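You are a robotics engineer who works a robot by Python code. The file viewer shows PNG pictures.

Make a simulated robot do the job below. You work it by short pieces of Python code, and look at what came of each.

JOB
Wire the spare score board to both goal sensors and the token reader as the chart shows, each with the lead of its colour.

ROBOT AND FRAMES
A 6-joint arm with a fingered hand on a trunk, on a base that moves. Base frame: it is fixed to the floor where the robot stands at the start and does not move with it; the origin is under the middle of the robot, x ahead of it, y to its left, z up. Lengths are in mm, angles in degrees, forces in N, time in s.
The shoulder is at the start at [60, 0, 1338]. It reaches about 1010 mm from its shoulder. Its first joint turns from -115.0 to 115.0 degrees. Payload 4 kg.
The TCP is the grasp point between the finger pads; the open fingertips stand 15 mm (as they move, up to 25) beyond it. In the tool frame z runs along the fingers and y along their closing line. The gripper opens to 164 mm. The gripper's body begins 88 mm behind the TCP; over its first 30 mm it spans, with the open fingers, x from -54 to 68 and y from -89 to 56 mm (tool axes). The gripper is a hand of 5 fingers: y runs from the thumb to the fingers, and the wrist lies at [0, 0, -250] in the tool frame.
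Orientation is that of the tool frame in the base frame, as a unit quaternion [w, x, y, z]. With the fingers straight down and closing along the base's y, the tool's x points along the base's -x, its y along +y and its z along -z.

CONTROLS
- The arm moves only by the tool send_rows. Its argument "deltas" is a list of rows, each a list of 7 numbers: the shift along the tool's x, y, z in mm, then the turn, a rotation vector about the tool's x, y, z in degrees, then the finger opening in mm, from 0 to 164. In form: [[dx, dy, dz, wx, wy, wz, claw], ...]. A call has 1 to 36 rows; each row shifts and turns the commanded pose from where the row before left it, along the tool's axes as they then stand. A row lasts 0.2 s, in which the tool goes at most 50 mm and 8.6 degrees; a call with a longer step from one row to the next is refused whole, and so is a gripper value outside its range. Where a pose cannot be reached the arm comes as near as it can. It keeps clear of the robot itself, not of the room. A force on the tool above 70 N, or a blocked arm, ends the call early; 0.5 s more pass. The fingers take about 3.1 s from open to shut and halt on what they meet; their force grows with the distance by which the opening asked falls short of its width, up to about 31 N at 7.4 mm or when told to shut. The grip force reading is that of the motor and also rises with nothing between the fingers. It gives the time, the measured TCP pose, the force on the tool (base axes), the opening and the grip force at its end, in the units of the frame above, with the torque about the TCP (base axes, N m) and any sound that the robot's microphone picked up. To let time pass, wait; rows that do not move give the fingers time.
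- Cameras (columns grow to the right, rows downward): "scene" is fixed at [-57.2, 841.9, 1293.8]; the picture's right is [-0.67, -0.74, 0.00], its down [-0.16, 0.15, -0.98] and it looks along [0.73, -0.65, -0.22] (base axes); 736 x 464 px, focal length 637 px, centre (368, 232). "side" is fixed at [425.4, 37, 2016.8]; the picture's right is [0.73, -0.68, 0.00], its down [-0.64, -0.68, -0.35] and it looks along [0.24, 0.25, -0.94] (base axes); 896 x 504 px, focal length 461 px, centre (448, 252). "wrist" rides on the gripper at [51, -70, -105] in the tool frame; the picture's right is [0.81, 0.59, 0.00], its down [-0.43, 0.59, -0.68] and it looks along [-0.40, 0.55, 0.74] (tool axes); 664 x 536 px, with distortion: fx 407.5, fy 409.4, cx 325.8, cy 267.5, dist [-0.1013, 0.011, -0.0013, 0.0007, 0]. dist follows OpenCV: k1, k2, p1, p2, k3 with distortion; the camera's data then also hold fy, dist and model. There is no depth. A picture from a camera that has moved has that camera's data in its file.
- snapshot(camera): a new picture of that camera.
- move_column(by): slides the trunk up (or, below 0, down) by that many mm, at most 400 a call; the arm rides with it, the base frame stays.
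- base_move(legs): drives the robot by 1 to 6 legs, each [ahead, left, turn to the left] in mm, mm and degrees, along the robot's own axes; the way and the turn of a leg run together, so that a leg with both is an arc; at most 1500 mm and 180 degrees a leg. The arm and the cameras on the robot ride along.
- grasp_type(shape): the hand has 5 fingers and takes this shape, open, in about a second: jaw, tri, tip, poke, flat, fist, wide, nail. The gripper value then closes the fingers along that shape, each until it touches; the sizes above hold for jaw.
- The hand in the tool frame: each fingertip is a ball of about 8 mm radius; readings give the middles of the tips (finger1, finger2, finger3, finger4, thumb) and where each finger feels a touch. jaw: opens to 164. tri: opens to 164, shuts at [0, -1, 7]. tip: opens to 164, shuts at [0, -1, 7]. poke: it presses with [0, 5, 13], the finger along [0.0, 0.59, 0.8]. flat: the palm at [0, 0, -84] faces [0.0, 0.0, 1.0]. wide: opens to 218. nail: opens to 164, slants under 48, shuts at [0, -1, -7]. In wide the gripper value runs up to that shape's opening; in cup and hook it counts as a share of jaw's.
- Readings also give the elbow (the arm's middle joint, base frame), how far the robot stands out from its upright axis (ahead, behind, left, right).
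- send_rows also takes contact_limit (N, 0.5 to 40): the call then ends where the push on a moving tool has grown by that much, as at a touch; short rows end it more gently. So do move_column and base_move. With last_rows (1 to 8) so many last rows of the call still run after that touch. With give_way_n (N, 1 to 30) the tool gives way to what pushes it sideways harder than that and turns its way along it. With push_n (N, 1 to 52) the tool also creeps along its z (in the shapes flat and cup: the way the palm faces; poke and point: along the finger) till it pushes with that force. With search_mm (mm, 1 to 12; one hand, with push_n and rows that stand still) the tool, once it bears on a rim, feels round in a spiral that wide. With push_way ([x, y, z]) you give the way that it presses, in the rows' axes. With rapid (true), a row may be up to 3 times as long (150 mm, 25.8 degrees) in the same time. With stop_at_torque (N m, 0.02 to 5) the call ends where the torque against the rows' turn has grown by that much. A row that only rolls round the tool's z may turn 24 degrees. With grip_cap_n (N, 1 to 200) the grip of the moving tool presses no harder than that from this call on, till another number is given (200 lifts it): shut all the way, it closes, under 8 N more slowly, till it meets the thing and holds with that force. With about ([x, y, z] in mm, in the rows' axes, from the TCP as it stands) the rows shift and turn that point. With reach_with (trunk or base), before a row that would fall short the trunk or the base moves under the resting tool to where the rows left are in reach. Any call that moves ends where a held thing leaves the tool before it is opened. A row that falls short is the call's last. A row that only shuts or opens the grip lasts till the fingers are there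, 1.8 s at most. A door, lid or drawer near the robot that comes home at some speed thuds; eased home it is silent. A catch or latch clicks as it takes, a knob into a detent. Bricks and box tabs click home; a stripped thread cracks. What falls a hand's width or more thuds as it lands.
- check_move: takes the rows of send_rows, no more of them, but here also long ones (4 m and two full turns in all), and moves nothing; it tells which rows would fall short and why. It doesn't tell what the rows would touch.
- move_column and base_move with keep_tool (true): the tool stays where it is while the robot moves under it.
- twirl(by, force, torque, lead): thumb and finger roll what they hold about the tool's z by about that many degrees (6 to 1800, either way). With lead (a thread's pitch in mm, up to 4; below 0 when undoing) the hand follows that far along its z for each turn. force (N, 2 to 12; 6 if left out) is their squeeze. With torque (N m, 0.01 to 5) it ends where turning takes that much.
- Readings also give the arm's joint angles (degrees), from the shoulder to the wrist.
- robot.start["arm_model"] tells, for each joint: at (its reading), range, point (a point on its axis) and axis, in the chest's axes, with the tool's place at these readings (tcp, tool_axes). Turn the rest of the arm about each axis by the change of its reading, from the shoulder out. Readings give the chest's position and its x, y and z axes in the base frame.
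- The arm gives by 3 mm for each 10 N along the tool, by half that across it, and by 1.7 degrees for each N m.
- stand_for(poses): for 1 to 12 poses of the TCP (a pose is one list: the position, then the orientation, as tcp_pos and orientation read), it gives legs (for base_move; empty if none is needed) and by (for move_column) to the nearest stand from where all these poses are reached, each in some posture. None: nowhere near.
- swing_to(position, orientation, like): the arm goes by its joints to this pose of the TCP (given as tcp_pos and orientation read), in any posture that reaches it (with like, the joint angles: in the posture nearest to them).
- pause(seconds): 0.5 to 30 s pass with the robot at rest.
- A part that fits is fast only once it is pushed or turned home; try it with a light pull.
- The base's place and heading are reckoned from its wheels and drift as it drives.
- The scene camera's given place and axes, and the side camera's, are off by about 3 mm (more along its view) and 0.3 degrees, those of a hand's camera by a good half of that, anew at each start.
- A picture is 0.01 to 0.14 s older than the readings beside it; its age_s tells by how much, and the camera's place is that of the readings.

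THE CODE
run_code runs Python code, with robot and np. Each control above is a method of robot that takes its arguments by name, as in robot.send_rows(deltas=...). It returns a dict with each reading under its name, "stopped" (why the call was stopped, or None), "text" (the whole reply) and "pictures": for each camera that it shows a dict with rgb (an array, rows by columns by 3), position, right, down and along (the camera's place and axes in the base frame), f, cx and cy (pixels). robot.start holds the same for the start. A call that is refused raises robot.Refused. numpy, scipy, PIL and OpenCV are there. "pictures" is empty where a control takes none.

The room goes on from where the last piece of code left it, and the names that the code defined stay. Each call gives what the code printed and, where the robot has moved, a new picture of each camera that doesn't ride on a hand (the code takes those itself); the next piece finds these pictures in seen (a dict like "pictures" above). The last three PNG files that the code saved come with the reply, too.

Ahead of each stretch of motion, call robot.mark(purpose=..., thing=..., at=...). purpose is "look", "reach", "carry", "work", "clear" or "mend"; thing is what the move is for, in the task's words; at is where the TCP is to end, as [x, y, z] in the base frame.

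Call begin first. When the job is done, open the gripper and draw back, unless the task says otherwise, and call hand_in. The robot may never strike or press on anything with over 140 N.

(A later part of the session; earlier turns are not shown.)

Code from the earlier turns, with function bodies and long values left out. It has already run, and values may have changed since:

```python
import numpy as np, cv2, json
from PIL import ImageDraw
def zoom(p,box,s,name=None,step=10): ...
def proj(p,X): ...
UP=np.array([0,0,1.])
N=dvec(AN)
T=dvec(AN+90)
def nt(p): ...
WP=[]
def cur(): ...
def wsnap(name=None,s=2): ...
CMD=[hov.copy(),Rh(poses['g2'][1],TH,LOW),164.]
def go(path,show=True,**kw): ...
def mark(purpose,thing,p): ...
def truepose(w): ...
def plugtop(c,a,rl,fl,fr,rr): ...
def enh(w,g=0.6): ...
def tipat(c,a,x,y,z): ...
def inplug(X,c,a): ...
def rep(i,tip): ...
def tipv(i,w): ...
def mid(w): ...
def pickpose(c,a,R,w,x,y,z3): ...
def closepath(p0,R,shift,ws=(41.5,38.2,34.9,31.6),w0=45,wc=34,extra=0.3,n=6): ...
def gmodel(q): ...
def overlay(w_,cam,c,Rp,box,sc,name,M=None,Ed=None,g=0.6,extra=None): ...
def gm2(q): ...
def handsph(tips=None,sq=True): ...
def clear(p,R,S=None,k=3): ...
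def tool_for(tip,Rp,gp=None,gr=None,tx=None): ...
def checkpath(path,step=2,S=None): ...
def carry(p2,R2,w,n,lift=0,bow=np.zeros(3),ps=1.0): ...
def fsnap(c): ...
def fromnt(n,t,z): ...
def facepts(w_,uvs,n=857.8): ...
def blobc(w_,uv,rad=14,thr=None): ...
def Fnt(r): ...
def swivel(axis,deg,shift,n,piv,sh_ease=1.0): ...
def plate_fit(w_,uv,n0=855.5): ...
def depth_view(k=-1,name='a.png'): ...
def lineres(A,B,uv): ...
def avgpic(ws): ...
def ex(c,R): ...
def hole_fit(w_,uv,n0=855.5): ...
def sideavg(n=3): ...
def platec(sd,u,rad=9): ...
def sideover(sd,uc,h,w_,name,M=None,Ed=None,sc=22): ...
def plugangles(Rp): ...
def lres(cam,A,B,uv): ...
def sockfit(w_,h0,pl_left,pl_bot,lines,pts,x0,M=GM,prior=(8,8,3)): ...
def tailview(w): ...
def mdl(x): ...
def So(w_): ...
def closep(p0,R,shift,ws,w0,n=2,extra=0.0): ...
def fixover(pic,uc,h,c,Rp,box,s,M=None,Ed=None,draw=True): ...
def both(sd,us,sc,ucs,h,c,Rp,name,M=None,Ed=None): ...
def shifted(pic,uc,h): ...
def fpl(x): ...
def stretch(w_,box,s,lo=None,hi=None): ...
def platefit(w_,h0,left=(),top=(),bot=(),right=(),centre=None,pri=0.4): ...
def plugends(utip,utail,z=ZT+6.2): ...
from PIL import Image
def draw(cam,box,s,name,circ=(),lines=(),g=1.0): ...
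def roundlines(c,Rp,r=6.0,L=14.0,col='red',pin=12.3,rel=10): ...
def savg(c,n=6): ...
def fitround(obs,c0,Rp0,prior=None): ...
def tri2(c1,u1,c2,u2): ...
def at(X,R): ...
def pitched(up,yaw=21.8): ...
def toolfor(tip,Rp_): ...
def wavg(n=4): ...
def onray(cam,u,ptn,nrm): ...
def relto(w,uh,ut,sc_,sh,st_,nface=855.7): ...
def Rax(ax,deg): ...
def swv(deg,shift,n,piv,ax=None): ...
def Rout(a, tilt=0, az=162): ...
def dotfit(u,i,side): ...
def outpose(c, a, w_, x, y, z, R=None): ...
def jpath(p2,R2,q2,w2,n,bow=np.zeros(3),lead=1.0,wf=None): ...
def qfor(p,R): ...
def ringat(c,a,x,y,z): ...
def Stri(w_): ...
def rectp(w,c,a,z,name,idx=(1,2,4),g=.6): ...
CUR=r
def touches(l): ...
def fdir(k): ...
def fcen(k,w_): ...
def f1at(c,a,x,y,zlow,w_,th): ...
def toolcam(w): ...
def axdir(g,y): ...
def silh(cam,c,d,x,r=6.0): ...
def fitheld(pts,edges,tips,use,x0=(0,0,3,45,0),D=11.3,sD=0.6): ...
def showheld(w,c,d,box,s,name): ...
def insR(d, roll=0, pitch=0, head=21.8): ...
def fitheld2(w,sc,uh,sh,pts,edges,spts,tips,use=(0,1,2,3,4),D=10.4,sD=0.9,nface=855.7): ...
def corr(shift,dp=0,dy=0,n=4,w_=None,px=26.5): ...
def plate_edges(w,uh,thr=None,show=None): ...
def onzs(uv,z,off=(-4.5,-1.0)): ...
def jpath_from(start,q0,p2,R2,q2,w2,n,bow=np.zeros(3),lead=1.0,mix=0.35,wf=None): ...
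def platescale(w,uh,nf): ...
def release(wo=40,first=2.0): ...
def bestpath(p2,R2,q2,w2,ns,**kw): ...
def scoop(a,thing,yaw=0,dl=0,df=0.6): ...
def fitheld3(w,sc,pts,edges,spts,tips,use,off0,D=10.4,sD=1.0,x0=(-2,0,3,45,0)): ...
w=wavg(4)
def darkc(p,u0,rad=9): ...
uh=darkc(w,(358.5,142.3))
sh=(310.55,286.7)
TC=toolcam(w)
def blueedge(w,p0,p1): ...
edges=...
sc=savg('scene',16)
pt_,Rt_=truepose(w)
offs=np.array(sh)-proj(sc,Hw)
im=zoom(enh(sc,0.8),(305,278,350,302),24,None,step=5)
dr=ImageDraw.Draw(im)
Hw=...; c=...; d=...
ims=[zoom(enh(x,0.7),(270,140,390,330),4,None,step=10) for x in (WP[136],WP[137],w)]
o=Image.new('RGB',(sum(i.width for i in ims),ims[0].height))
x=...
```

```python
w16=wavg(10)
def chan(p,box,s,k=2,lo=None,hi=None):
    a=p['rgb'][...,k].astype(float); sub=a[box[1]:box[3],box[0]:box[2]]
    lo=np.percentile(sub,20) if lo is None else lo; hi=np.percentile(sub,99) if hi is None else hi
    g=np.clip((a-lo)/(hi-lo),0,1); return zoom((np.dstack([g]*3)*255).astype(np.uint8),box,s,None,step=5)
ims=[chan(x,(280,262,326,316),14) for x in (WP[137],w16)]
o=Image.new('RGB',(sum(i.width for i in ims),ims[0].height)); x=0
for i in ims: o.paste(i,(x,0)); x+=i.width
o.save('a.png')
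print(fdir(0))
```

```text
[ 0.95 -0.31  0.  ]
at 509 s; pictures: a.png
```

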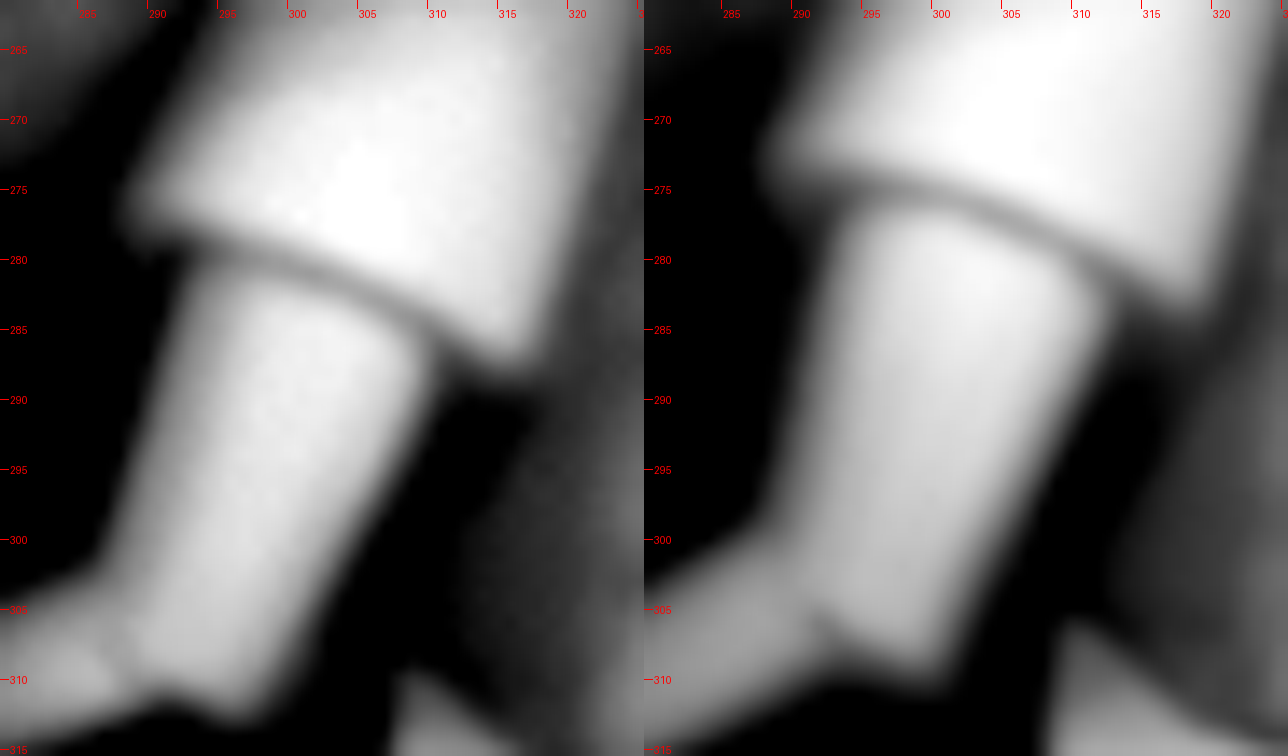

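```python
def rim(p,c0,ang):
    a=np.array([np.sin(np.radians(ang)),-np.cos(np.radians(ang))]); b=np.array([-a[1],a[0]])
    B=p['rgb'][...,2].astype(np.float32); out=[]
    for o in np.arange(-14,14.1,1):
        s=np.arange(8,-4,-0.1); uv=(np.array(c0)+b*o+s[:,None]*a).astype(np.float32)
        v=cv2.remap(B,uv[:,0][None],uv[:,1][None],cv2.INTER_CUBIC)[0]
        g=np.gradient(np.convolve(v,np.ones(7)/7,'same'))[8:-8]; i=np.argmin(g)
        lo=max(i-6,0); gg=np.clip(-g[lo:i+7]+g[i]*0.6,0,None); out.append((o,(s[8:-8][lo:i+7]*gg).sum()/gg.sum()))
    out=np.array(out); m=np.abs(out[:,0])<=12
    A=np.c_[np.ones(m.sum()),out[m,0],np.sqrt(16.8**2-out[m,0]**2)]; x=np.linalg.lstsq(A,out[m,1],rcond=None)[0]
    print(out[:,1].round(1)); print('off,slope,ratio',x,'centre',np.array(c0)+a*x[0],'rms',(A@x-out[m,1]).std().round(2)); return x
for i,c0 in ((136,(302.3,283)),(137,(302.3,283))): rim(WP[i],c0,19)
rim(w16,(303.6,279),19)
cam=TC['position']
for g in (28,32,36,40,44):
    dd=axdir(g,-1.5); X=np.array([-3.3,-0.3,4])-14*dd; v=(X-cam)/np.linalg.norm(X-cam); print(g,v@dd)
```

```text
[-1.5 -2.4  2.1  1.5  2.9  3.   2.5  2.8  3.1  3.3  3.   3.1  3.5  2.9  3.1  3.3  2.8  3.   2.5  2.7  2.2  2.3  1.7  1.1  0.6  0.5 -0.   0.1 -0.5]
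off,slope,ratio [-4.46 -0.08  0.45] centre [300.85 287.22] rms 0.26
[-1.4  0.7  2.2  1.5  1.8  2.2  2.5  2.7  3.2  3.3  3.1  3.1  2.7  2.8  3.1  3.3  2.9  2.9  2.7  2.6  2.3  2.2  2.   1.2  1.1  0.6  1.  -0.  -0.4]
off,slope,ratio [-3.64 -0.05  0.4 ] centre [301.12 286.44] rms 0.27
[1.6 1.8 2.  2.5 2.7 3.  2.8 3.  3.3 3.5 3.7 3.9 3.6 3.8 4.  3.6 3.7 3.3 3.4 3.5 3.1 2.6 2.7 2.3 2.3 1.7 1.  1.3 0.6]
off,slope,ratio [-3.26 -0.03  0.41] centre [302.54 282.08] rms 0.18
28 0.34477450616223126
32 0.28203004161590783
36 0.21812167301620972
40 0.15340720300330946
44 0.08823509859397576
at 509 s; pictures: none, as the robot has not moved
```

```python
hc=np.array([-3.55,0,4.6]); hd=axdir(35,-0.6)
path=corr((10.5,0.2,3.4),4,0,5)
print(clear(path[-1][0],path[-1][1],handsph(np.array(CUR['fingertips'])),4))
mark('carry','blue lead, second plug, to the blue goal sensor',path[-1][0])
r=go(path,contact_limit=6); Fnt(r)
w=wsnap(); w=wavg(6); sc=savg('scene',16)
zoom(enh(w,0.7),(270,120,410,330),5,'a.png',step=10)
zoom(enh(sc,0.8),(300,275,345,302),24,'b.png',step=5)
print(proj(w,Hw))
```

```text
[(11.2, 'dj0', 'blue'), (16.3, 'tip0', 'blue'), (20.1, 'tip4', 'blue'), (20.7, 'tip1', 'blue')]
t 510.7 tcp [833.0, 140.1, 934.0] nt [ 825.46 -179.27  934.  ] F [-0.2, 0.3, 0.4] M [0.01, -0.01, 0.0] w 21.3 gf 16.1 stop None
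  q [-7.1, 64.8, 0.0, 97.6, -19.6, -38.1, 117.3] chest [93.2, 1.3, 1338.1]
  err [-0.37  1.97  0.99] [-0.23  0.17  0.18] tips [[9.4, -4.4, 2.1], [5.1, 6.9, 2.3], [-6.3, 11.6, 2.8], [-13.7, -7.9, 3.5], [-0.6, -10.9, 2.4]]
  >> touch: [[5.6, -2.3, 6.6], [3.5, 4.0, 3.0], [-4.3, 6.5, 2.0], [-9.6, -3.7, 1.8], [-0.3, -5.7, 4.1]]
  >> joints allow a turn about the tool's z of: [50.0, -290.0]
F nt [-0.07  0.35  0.4 ] M nt [ 0.01 -0.01  0.  ]
wrist pic 152
[342.64 169.95]
at 511 s; pictures: scene, side, a.png, b.png
```

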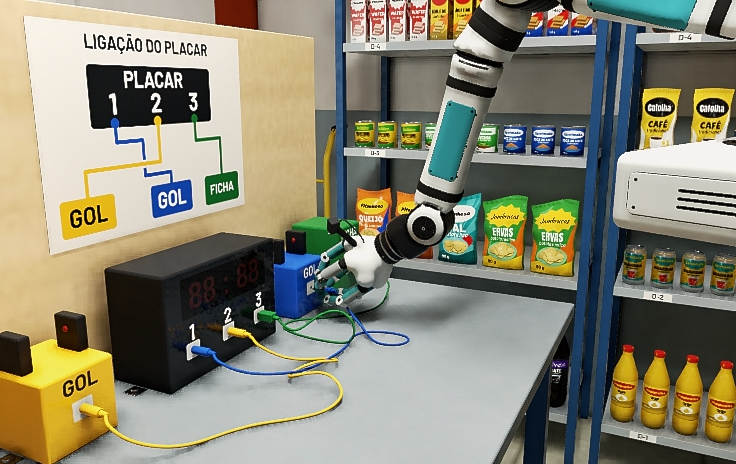

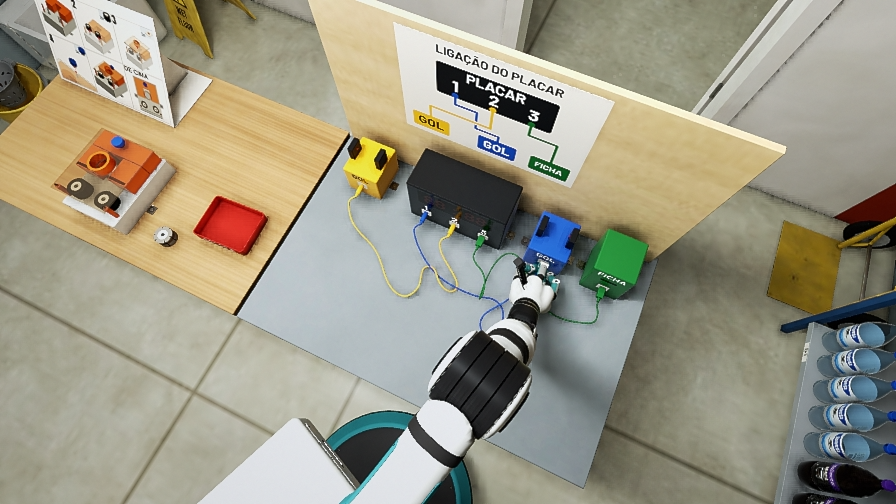

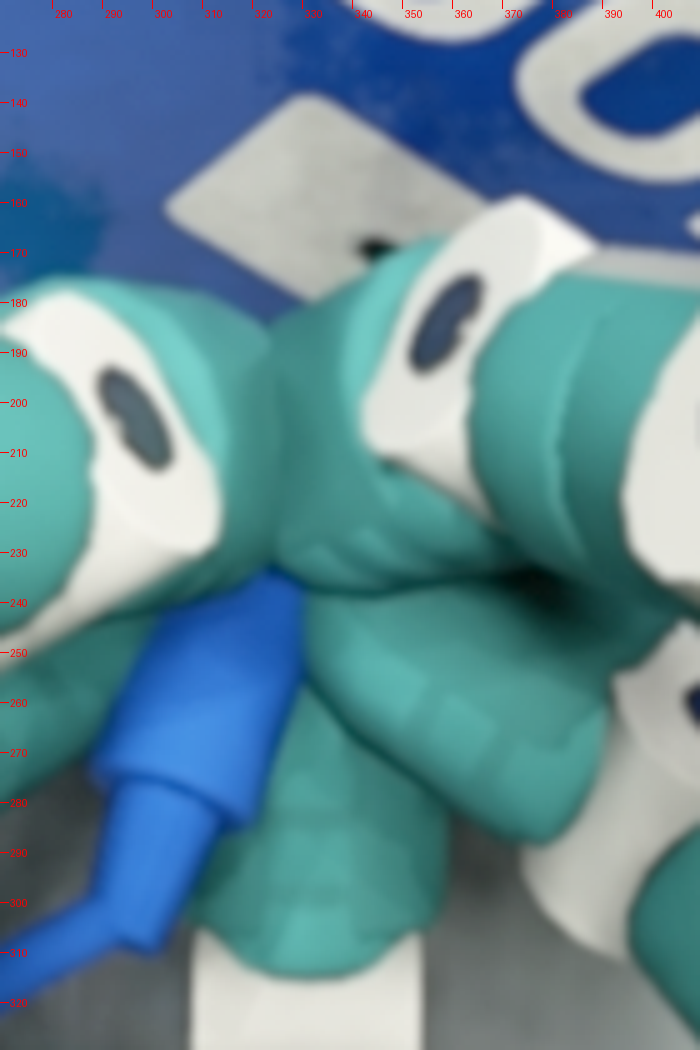

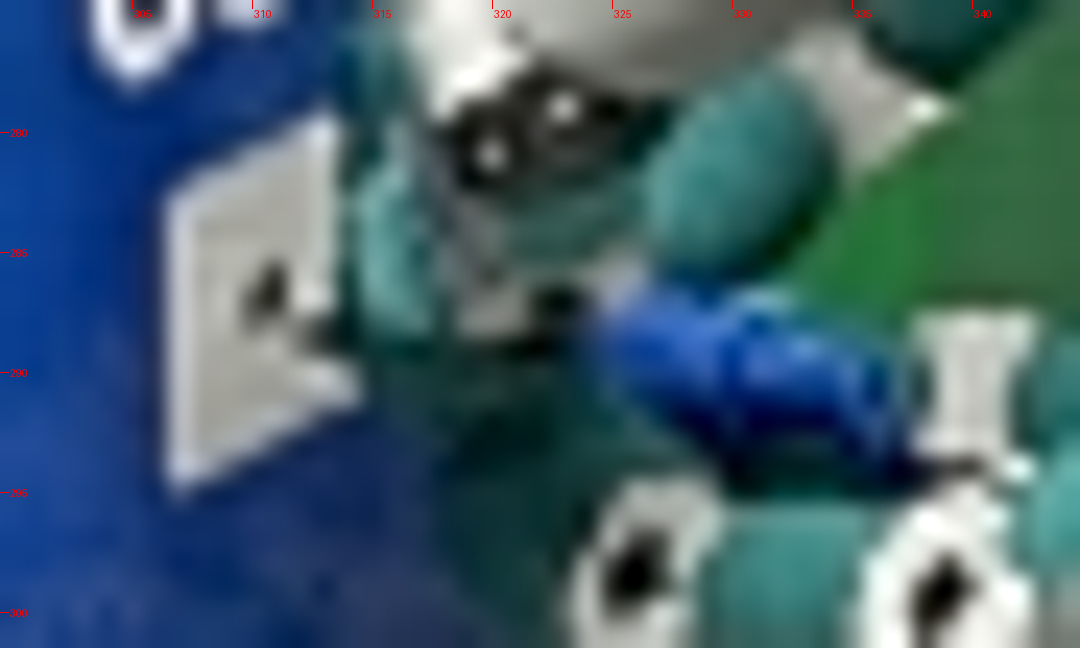

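```python
print(sc['rgb'][283:293,307:317].mean(2).round(0))
zoom(enh(w,1.0),(295,130,375,190),12,'a.png',step=5)
J=np.array([proj(sc,Hw+v)-proj(sc,Hw) for v in (N,T,UP)]).T; print(J)
Jw=np.array([proj(w,Hw+v)-proj(w,Hw) for v in (N,T,UP)]).T; print(Jw)
# plate corners relative to the hole, from the previous wrist picture
wp=WP[151]
for cu in ((314.0,132.0),(343,107.0)):
    X=onray(wp,np.array(cu),N*855.5,N); print(nt(X)-nt(Hw),proj(w,X))
```

```text
[[156. 171. 159. 154. 148. 153. 167.  96. 133.  89.]
 [183. 145. 146. 146. 151. 151. 166.  69. 116.  88.]
 [185. 159. 164. 162. 140. 159. 169.  70. 121. 102.]
 [183. 150. 165. 132.  42. 175. 150.  36. 128.  98.]
 [181. 158. 171.  67.  28. 188. 170.  30.  99. 107.]
 [182. 162. 159.  89. 105. 102.  46.  12.  52.  72.]
 [180. 155. 147. 145. 159.  98.  43.  19.  27.  26.]
 [176. 149. 148. 142. 142. 162. 176. 103.  30.  35.]
 [172. 144. 141. 136. 137. 137. 143. 124.  36.  35.]
 [169. 140. 143. 152. 155. 114.  51.  31.  27.  37.]]
[[-0.46 -0.27 -0.01]
 [-0.07  0.15 -0.51]]
[[ 0.83 -2.22  1.34]
 [-2.25 -1.35 -0.87]]
[  0.    14.26 -10.78] [298.08 160.38]
[ 0.   14.48 12.96] [326.08 135.55]
at 511 s; pictures: a.png
```

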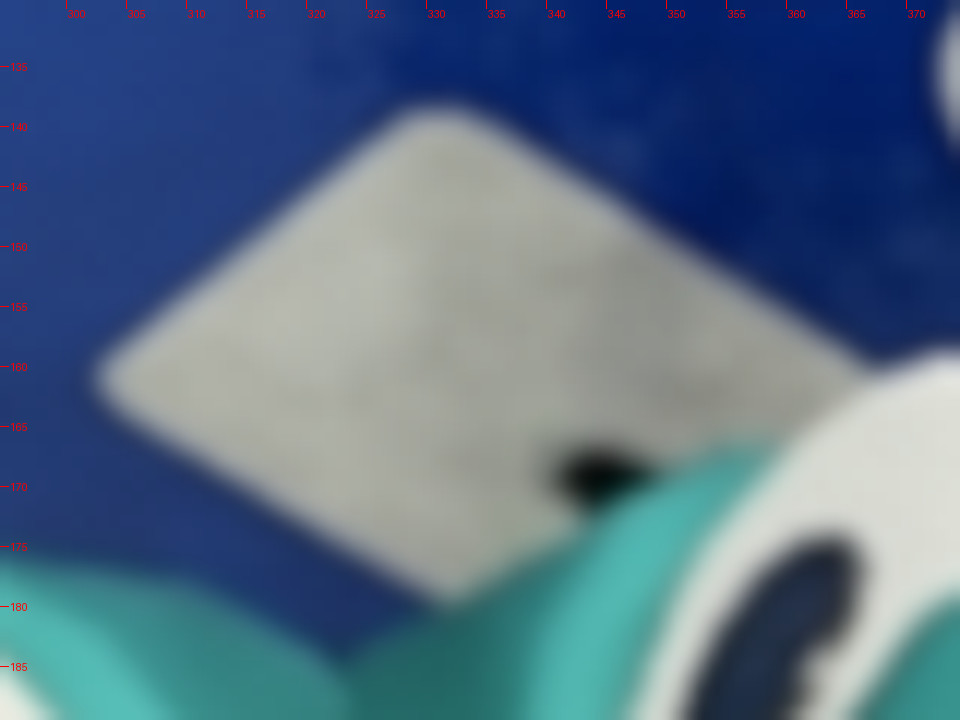

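```python
uh=np.array([346.5,170.7]); sh=(310.6,286.85)
edges=[blueedge(w,(299,265),(286,259)),blueedge(w,(304,254),(291,248)),blueedge(w,(315,272),(328,277)),blueedge(w,(320,261),(332,266))]
print(edges, platescale(w,uh,855.5))
TC=toolcam(w)
print(nt(truepose(WP[151])[0]),nt(truepose(w)[0]),nt(CMD[0]))
for nf in (855.0,855.5,856):
    c,d,Hw,tipw,dw=fitheld2(w,sc,uh,sh,[(-14,(303.6,279.3),1),(-24,(294.2,305.3),1.5)],edges,[(-14,(330.3,290.3),.7),(-24,(336,292.0),1.0),(26.3,(312.35,288.5),.25)],CUR['fingertips'],nface=nf,D=10.6)
showheld(w,c,d,(270,150,390,330),6,'b.png')
```

```text
[(np.float32(292.4), np.float32(262.0)), (np.float32(297.5), np.float32(251.0)), (np.float32(322.8), np.float32(275.0)), (np.float32(326.5), np.float32(263.7))] (array([ 855.5 , -180.33,  928.27]), 'left', 14.3, 'bottom', 11.5, 'top', 12.8, 'right', 9.5)
[ 813.55 -180.21  931.7 ] [ 823.93 -180.58  933.39] [ 825.07 -181.24  933.01]
c [-3.65  0.13  4.26] gamma,yaw [31.9   0.79] sd [0.26 0.34 0.45 1.21 1.1 ] 
res [ 0.1 -0.3 -0.6  0.8  1.6  2.4 -1.7 -2.1  0.5 -0.  -0.7 -1.2 -0.4 -0.7  2.5  0.6  0.5  1.6  1. ]
tips along plug [5.5, 1.8, -4.3, -4.5, 1.6]
hole [ 855.   -180.01  929.09] offs [-4.61 -0.73] tip-hole [-3.15 -0.31 -2.54] pitch -3.3 yaw -1.9
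c [-3.83  0.2   4.49] gamma,yaw [31.45  0.4 ] sd [0.26 0.34 0.45 1.21 1.11] 
res [ 0.2 -0.4 -0.3  0.8  1.6  2.5 -1.6 -1.9  0.6 -0.4 -0.6 -1.5 -0.2 -0.9  2.9  0.7  0.4  1.5  1.2]
tips along plug [5.3, 1.5, -4.4, -4.5, 1.5]
hole [ 855.5  -180.33  928.27] offs [-4.47 -1.07] tip-hole [-3.58  0.2  -2.2 ] pitch -3.8 yaw -1.5
c [-4.01  0.26  4.72] gamma,yaw [31.01  0.01] sd [0.26 0.34 0.45 1.2  1.11] 
res [ 0.3 -0.4 -0.1  0.7  1.6  2.7 -1.6 -1.7  0.8 -0.8 -0.5 -1.8  0.  -1.2  3.2  0.9  0.2  1.5  1.3]
tips along plug [5.1, 1.3, -4.6, -4.5, 1.5]
hole [ 856.   -180.65  927.45] offs [-4.34 -1.4 ] tip-hole [-4.01  0.7  -1.87] pitch -4.2 yaw -1.1
at 511 s; pictures: b.png
```

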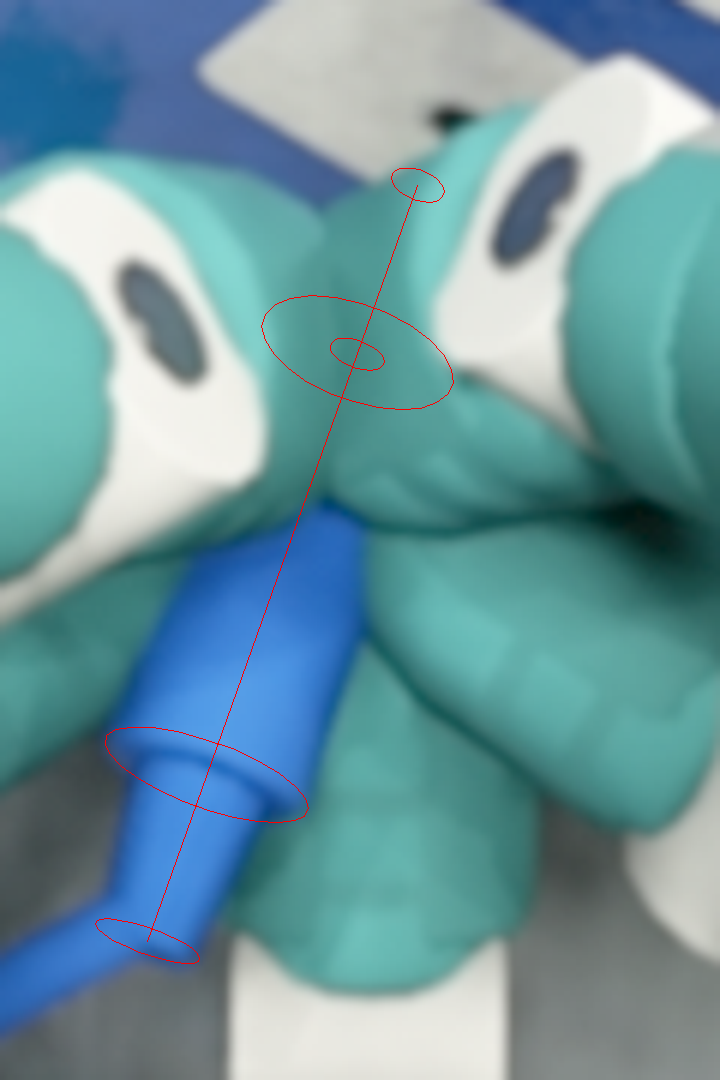

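```python
hc=np.array([-3.7,0.15,4.3]); hd=axdir(32,0.5)
path=corr((2.0,0.0,2.5),3,1,3)
mark('work','blue plug into the blue goal sensor socket',path[-1][0]+N*13)
r=go(path,contact_limit=5); Fnt(r)
w=wsnap(); w=wavg(6); sc=savg('scene',16)
zoom(enh(w,1.0),(290,130,370,190),12,'a.png',step=5)
zoom(enh(sc,0.8),(300,275,345,302),24,'b.png',step=5)
print(sc['rgb'][283:293,307:317].mean(2).round(0))
print(nt(truepose(w)[0]),nt(CMD[0]))
```

```text
t 511.7 tcp [835.1, 139.8, 935.2] nt [ 827.3  -180.33  935.2 ] F [0.1, -1.0, -0.5] M [-0.01, 0.01, 0.04] w 21.3 gf 15.5 stop None
  q [-6.6, 66.1, 0.0, 97.3, -20.1, -42.2, 116.6] chest [93.3, 1.3, 1338.1]
  err [-0.02  1.5   1.16] [-0.37  0.07 -0.11] tips [[9.4, -4.4, 2.1], [5.1, 6.9, 2.3], [-6.3, 11.6, 2.8], [-13.7, -7.9, 3.5], [-0.6, -10.9, 2.4]]
  >> touch: [[5.9, -1.5, 5.6], [3.0, 3.8, 2.9], [-4.0, 7.6, 2.6], [-9.6, -3.8, 2.2], [-1.0, -5.7, 3.7]]
  >> joints allow a turn about the tool's z of: [50.0, -290.0]
F nt [-0.28 -0.97 -0.5 ] M nt [-0.01  0.01  0.04]
wrist pic 153
[[150. 153. 149. 145. 144. 140. 144. 130. 120. 101.]
 [178. 148. 140. 133. 139. 144. 124. 126. 104. 100.]
 [179. 155. 143. 138. 129. 162.  49. 105. 118. 108.]
 [176. 147. 142. 117.  52. 170.  30.  58. 115. 117.]
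 [180. 150. 147.  61.   6.  26.  13.  19.  91. 115.]
 [181. 154. 145.  86.  98.  68.  20.  15.  25.  25.]
 [185. 153. 143. 139. 147. 155.  91.  20.  25.  29.]
 [175. 145. 145. 130. 128.  93. 124.  45.  23.  31.]
 [170. 139. 137. 141. 135.  92. 102.  79.  29.  32.]
 [168. 137. 141. 152. 132.  82.  38.  19.  20.  26.]]
[ 827.06 -179.83  932.44] [ 826.76 -181.73  934.04]
at 512 s; pictures: scene, side, a.png, b.png
```

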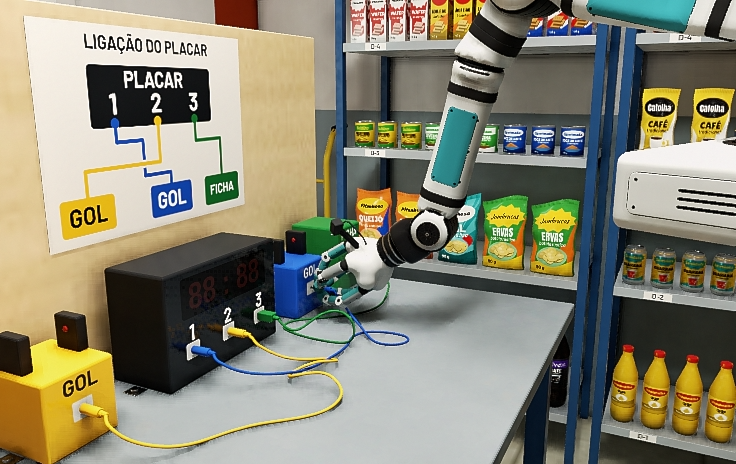

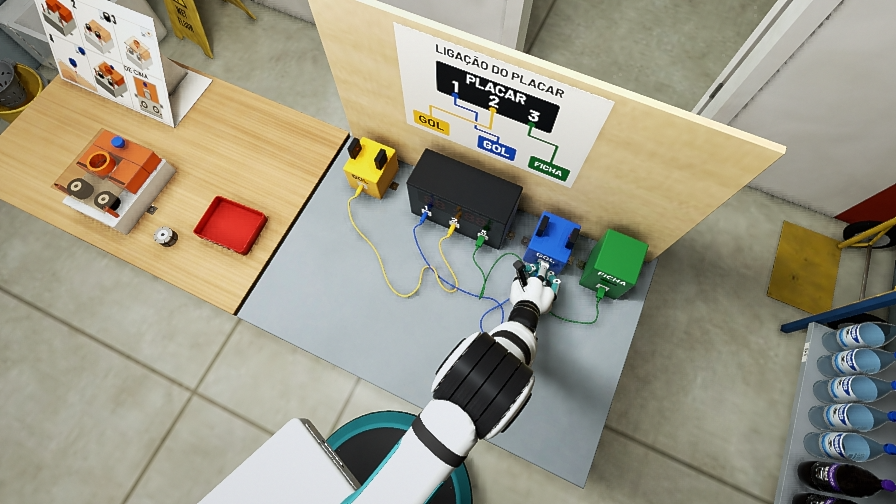

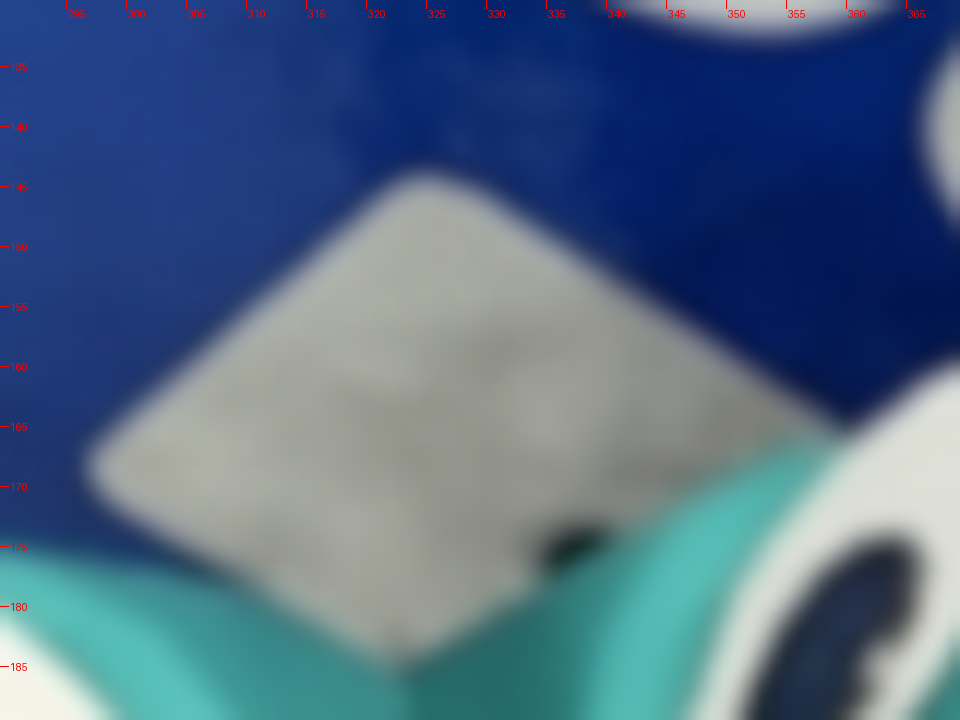

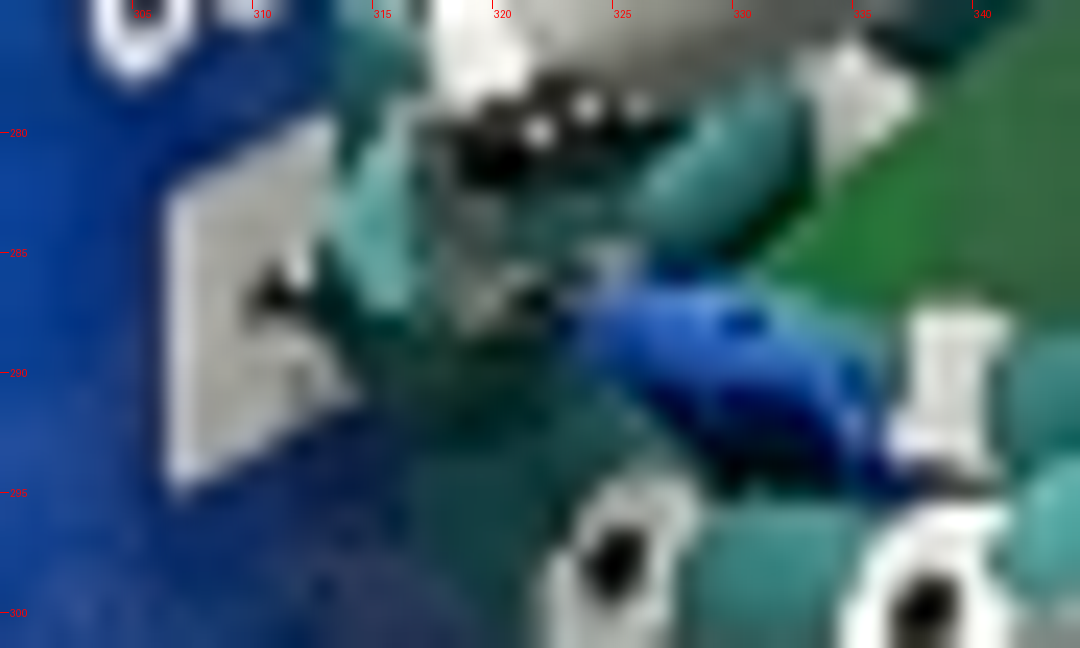

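```python
P0=CMD[0].copy(); R0=CMD[1].copy(); n_start=nt(cur()[0])[0]
path=[(P0+T*0.2+UP*0.6+N*x,R0,CMD[2]) for x in (0.8,2.0,3.2,4.4,5.6,6.8,8.0,9.0)]
r=go(path,contact_limit=6); Fnt(r)
w=wsnap(); w=wavg(4); sc=savg('scene',10)
zoom(enh(w,0.7),(250,120,410,330),5,'a.png',step=10)
zoom(enh(sc,0.8),(300,270,345,302),22,'b.png',step=5)
print(nt(truepose(w)[0]),nt(CMD[0]))
```

```text
t 513.6 tcp [841.5, 143.3, 935.1] nt [ 834.54 -179.45  935.1 ] F [-1.9, -1.2, 0.8] M [-0.03, -0.03, -0.02] w 19.9 gf 21.8 stop None
  q [-6.8, 66.5, 0.0, 95.8, -20.2, -41.1, 117.1] chest [92.7, 1.1, 1338.1]
  err [-1.91  1.47  0.46] [-0.27 -0.03 -0.07] tips [[9.4, -4.4, 2.1], [5.1, 6.9, 2.3], [-5.8, 11.5, 3.5], [-13.7, -7.9, 3.5], [-0.4, -10.0, 2.0]]
  >> touch: [-, [2.2, 3.8, 3.2], [-4.7, 7.0, 1.7], [-9.9, -3.5, 2.2], [-2.5, -5.7, 4.3]]
  >> joints allow a turn about the tool's z of: [50.0, -290.0]
F nt [-2.21 -0.41  0.8 ] M nt [-0.04 -0.02 -0.02]
wrist pic 154
[ 835.21 -181.32  933.89] [ 835.76 -181.53  934.64]
at 514 s; pictures: scene, side, a.png, b.png
```

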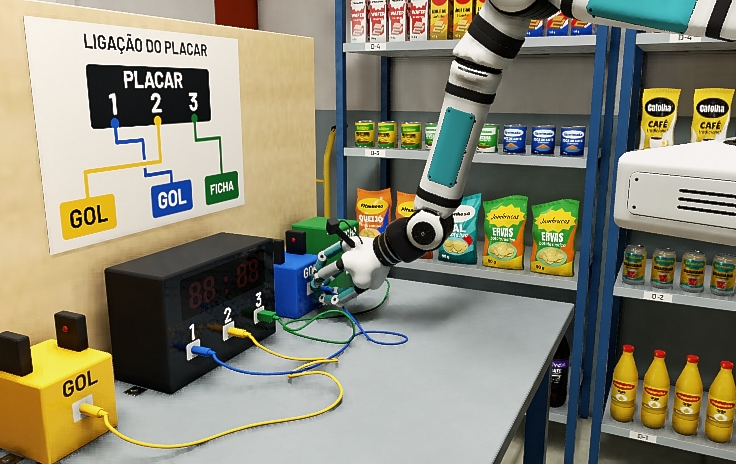

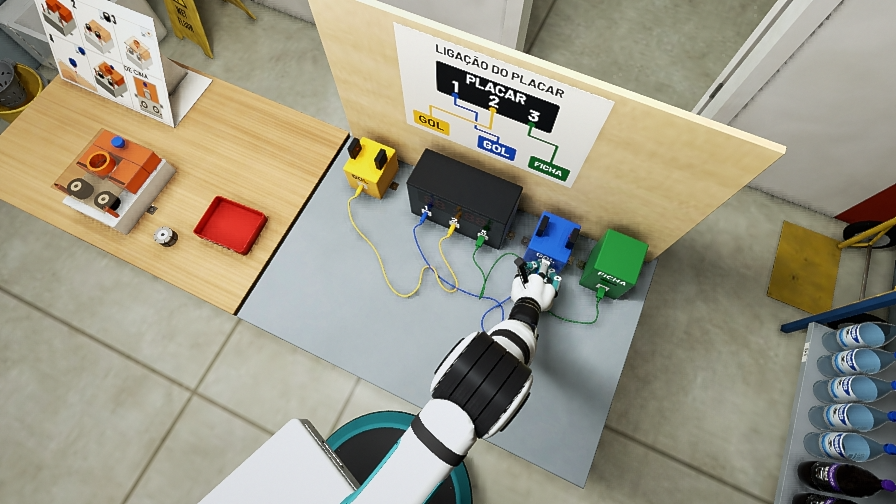

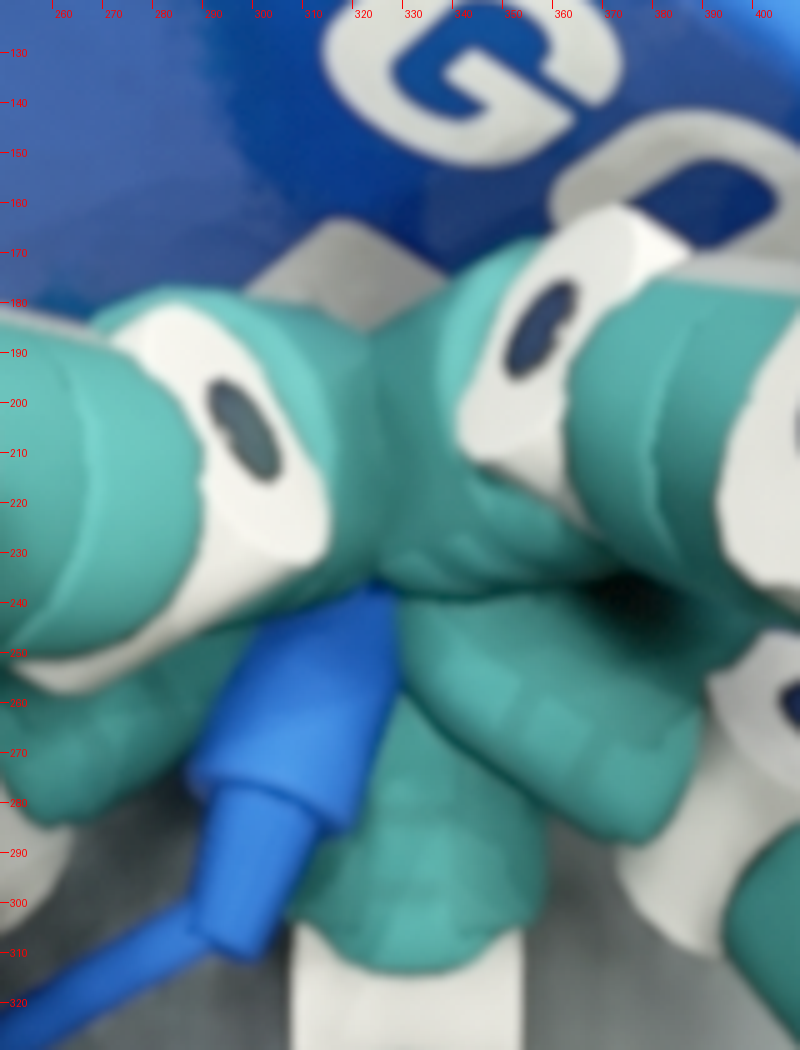

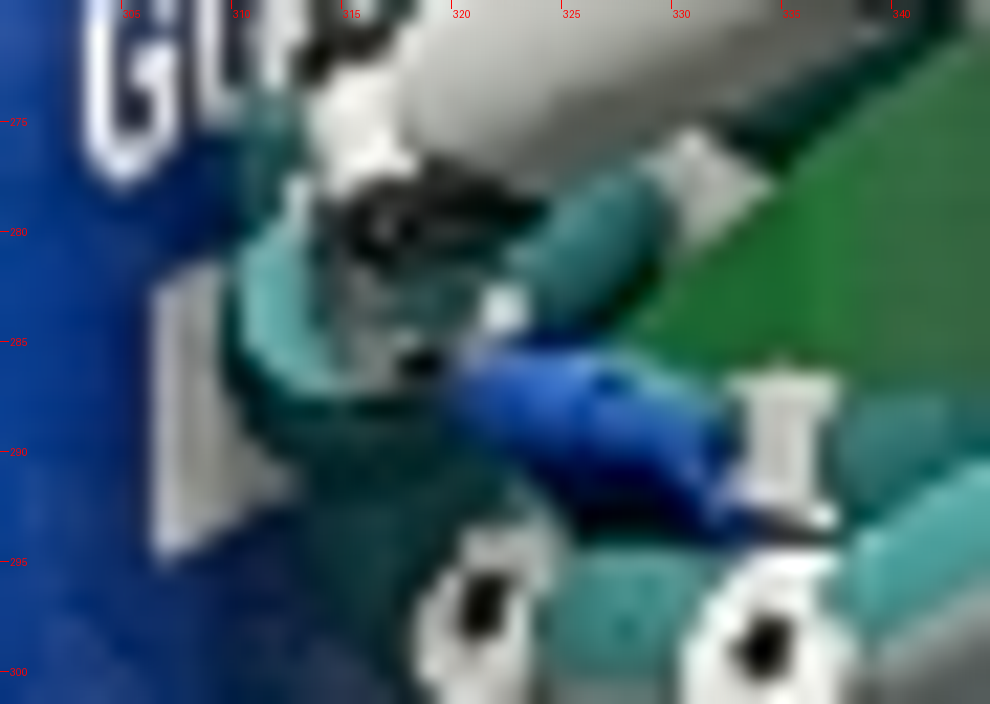

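```python
S=handsph(np.array(CUR['fingertips']))
p_=(truepose(w)[0]+cur()[0])/2; R_=cur()[1]
print('now',clear(p_,R_,S,3))
for deg in (0,3,6,9):
    piv=p_+R_@hc; Rn=Rax(T,-deg)@R_; pn=piv-Rn@hc+N*6.0
    print(deg,np.degrees(np.arccos(-Rn[2,2])).round(1),clear(pn,Rn,S,4))
for i in (139,140,141,142):
    a,B=truepose(WP[i]); a=(a+WP[i]['tcp'])/2
    print(i,nt(a).round(1),np.degrees(np.arccos(-B[2,2])).round(1),clear(a,B,handsph(WP[i]['tips']),3))
```

```text
now [(2.9, 'dj0', 'blue'), (6.9, 'tip0', 'blue'), (10.8, 'tip1', 'blue')]
0 57.9 [(-3.1, 'dj0', 'blue'), (0.9, 'tip0', 'blue'), (4.8, 'tip1', 'blue'), (4.9, 'tip4', 'blue')]
3 60.9 [(-1.3, 'dj0', 'blue'), (1.5, 'tip0', 'blue'), (5.1, 'tip1', 'blue'), (5.3, 'tip4', 'blue')]
6 63.9 [(0.5, 'dj0', 'blue'), (2.2, 'tip0', 'blue'), (5.4, 'tip1', 'blue'), (5.7, 'tip4', 'blue')]
9 66.9 [(2.4, 'dj0', 'blue'), (3.0, 'tip0', 'blue'), (5.8, 'tip1', 'blue'), (6.0, 'tip4', 'blue')]
139 [835.7 144.5 933.5] 51.5 [(-0.8, 'dj0', 'score'), (5.7, 'tip0', 'score'), (9.8, 'tip4', 'score')]
140 [835.7 144.4 931.9] 66.6 [(7.2, 'dj0', 'score'), (7.9, 'tip0', 'score'), (11.7, 'tip4', 'score')]
141 [843.2 144.2 935.2] 65.1 [(0.8, 'dj0', 'score'), (2.0, 'tip0', 'score'), (4.0, 'tip4', 'score')]
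142 [841.2 144.5 934.6] 65.4 [(2.9, 'dj0', 'score'), (4.1, 'tip0', 'score'), (6.0, 'tip4', 'score')]
at 514 s; pictures: none, as the robot has not moved
```

```python
P0=CMD[0].copy(); R0=CMD[1].copy(); piv=P0+R0@hc
path=[]
for s,x in ((0.25,0.2),(0.55,0.5),(0.82,1.0),(1,1.8),(1,3.0),(1,4.4),(1,5.8),(1,7.2),(1,8.6),(1,10),(1,11.2),(1,12.4)):
    Rn=Rax(T,-7*s)@R0; path.append((piv+N*x+UP*1.4*s-Rn@hc,Rn,CMD[2]))
r=go(path,contact_limit=19); Fnt(r)
w=wsnap(); w=wavg(4); sc=savg('scene',10)
zoom(enh(w,0.7),(250,120,410,330),5,'a.png',step=10)
zoom(enh(sc,0.8),(300,270,345,302),22,'b.png',step=5)
print(nt(truepose(w)[0]),nt(CMD[0]))
```

```text
t 516.2 tcp [848.0, 144.0, 934.3] nt [ 840.83 -181.22  934.3 ] F [-13.5, -4.3, 0.0] M [-0.02, 0.06, 0.01] w 19.5 gf 22.1 stop None
  q [-6.5, 70.1, 0.0, 94.1, -19.3, -49.4, 115.9] chest [90.9, 1.3, 1336.7]
  err [-6.34 -2.2  -1.49] [-0.28  0.4   0.02] tips [[8.3, -4.2, 2.7], [5.1, 6.9, 2.3], [-5.8, 11.5, 3.5], [-13.7, -7.9, 3.5], [-0.4, -10.0, 2.0]]
  >> touch: [-, [2.2, 4.0, 2.8], [-4.1, 7.2, 2.4], [-8.8, -3.2, 2.6], [-0.6, -6.0, 3.8]]
  >> joints allow a turn about the tool's z of: [50.0, -280.0]
  >> heard: snap
F nt [-14.13   1.02   0.  ] M nt [0.   0.06 0.01]
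wrist pic 155
[ 839.17 -180.09  933.74] [ 847.53 -181.53  935.79]
at 516 s; pictures: scene, side, a.png, b.png
```

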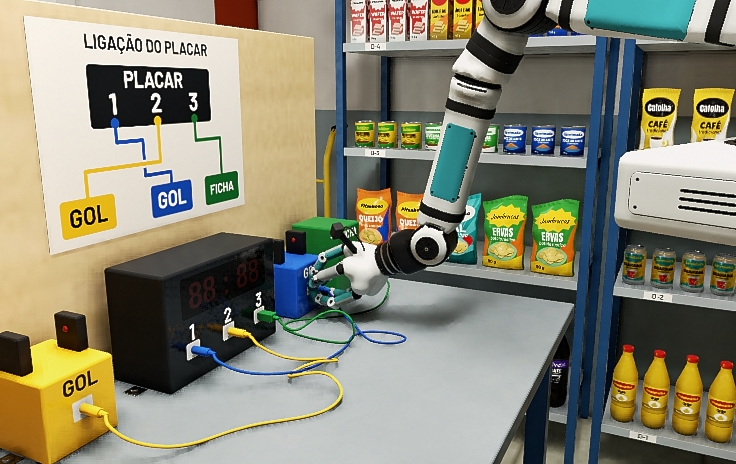

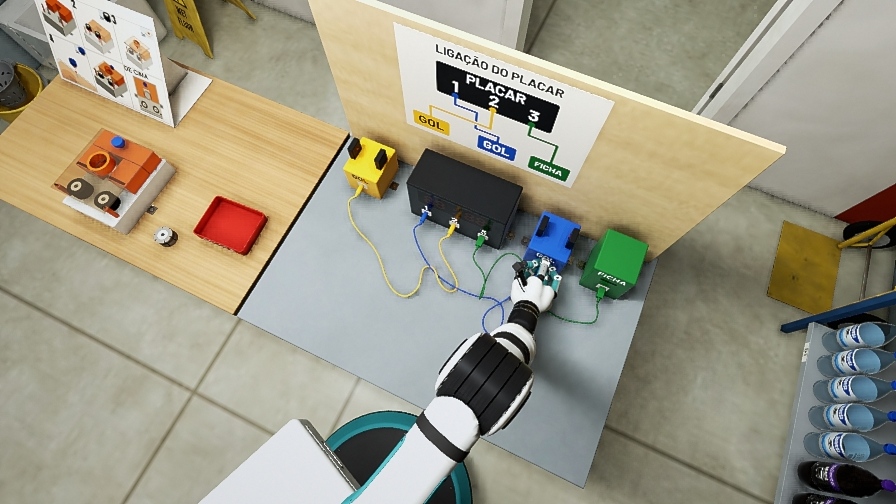

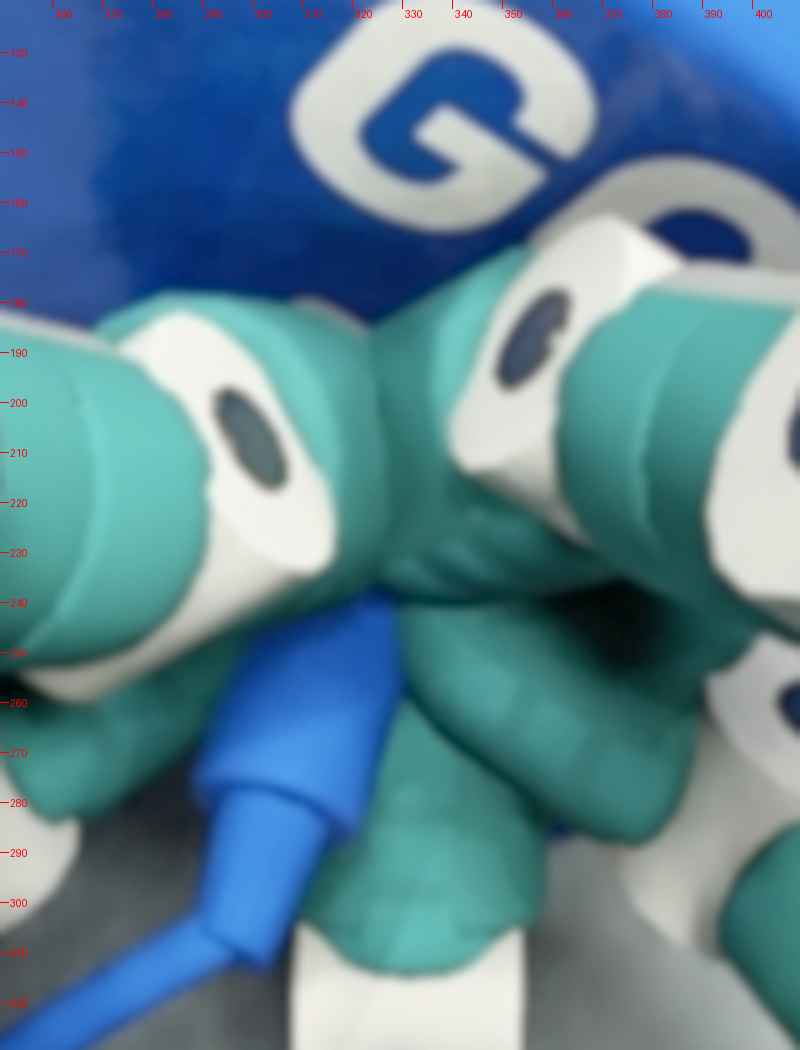

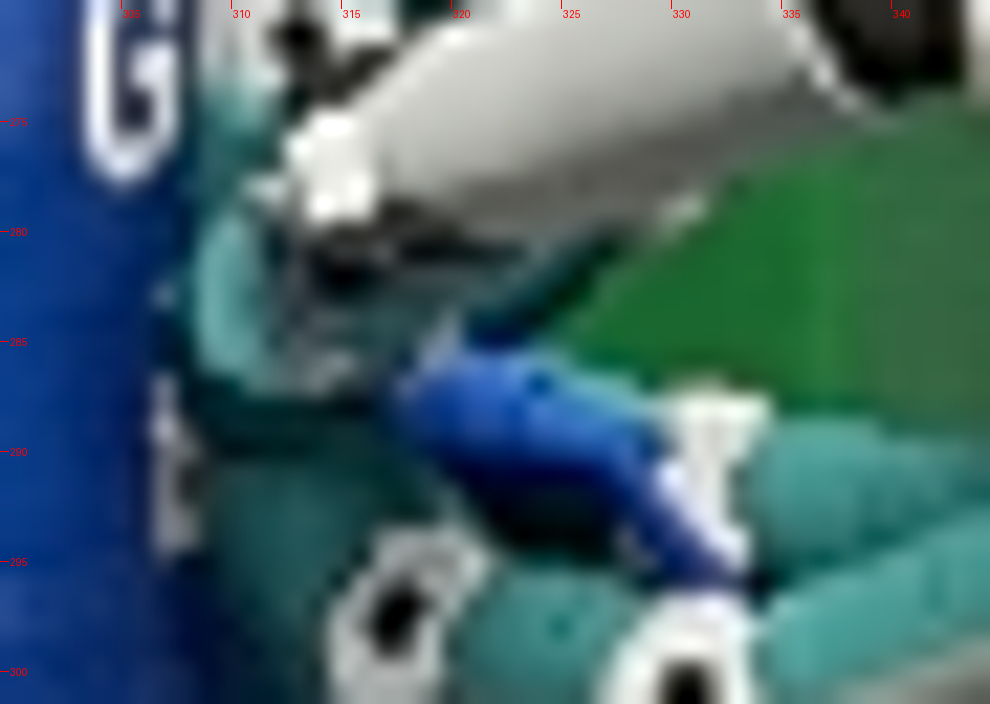

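```python
P0=CMD[0].copy(); R0=CMD[1].copy()
path=[(P0-N*x-UP*z,R0,CMD[2]) for x,z in ((3,0.1),(6,0.3),(8.3,0.5),(9.6,0.5),(9.6,0.5),(9.6,0.5))]
mark('work','light pull on the blue plug',path[-1][0])
r=go(path); Fnt(r); print(r.get('mean force'))
w=wsnap(); w=wavg(4)
zoom(enh(w,0.7),(250,120,410,330),5,'a.png',step=10)
print(nt(truepose(w)[0]),nt(CMD[0]))
```

```text
t 517.5 tcp [846.9, 145.8, 936.3] nt [ 840.48 -179.14  936.3 ] F [2.0, 1.3, -4.4] M [-0.01, 0.05, 0.03] w 19.3 gf 21.9 stop None
  q [-6.4, 69.6, 0.0, 95.0, -19.1, -50.3, 115.5] chest [93.0, 1.5, 1338.9]
  err [1.48 3.17 1.01] [-0.33  0.09 -0.08] tips [[7.2, -4.3, 3.5], [5.1, 6.9, 2.3], [-5.1, 12.2, 3.0], [-12.1, -7.2, 3.9], [0.2, -9.8, 2.9]]
  >> mean force: [1.95, 0.63, -5.23]
  >> touch: [-, [2.3, 2.9, 2.7], [-4.0, 6.6, 2.7], [-8.7, -4.6, 2.7], [-1.2, -6.1, 4.6]]
  >> joints allow a turn about the tool's z of: [50.0, -280.0]
F nt [ 2.04 -0.14 -5.23] M nt [0.01 0.05 0.03]
[1.95, 0.63, -5.23]
wrist pic 156
[ 838.74 -180.55  935.55] [ 837.93 -181.53  935.29]
at 518 s; pictures: scene, side, a.png
```

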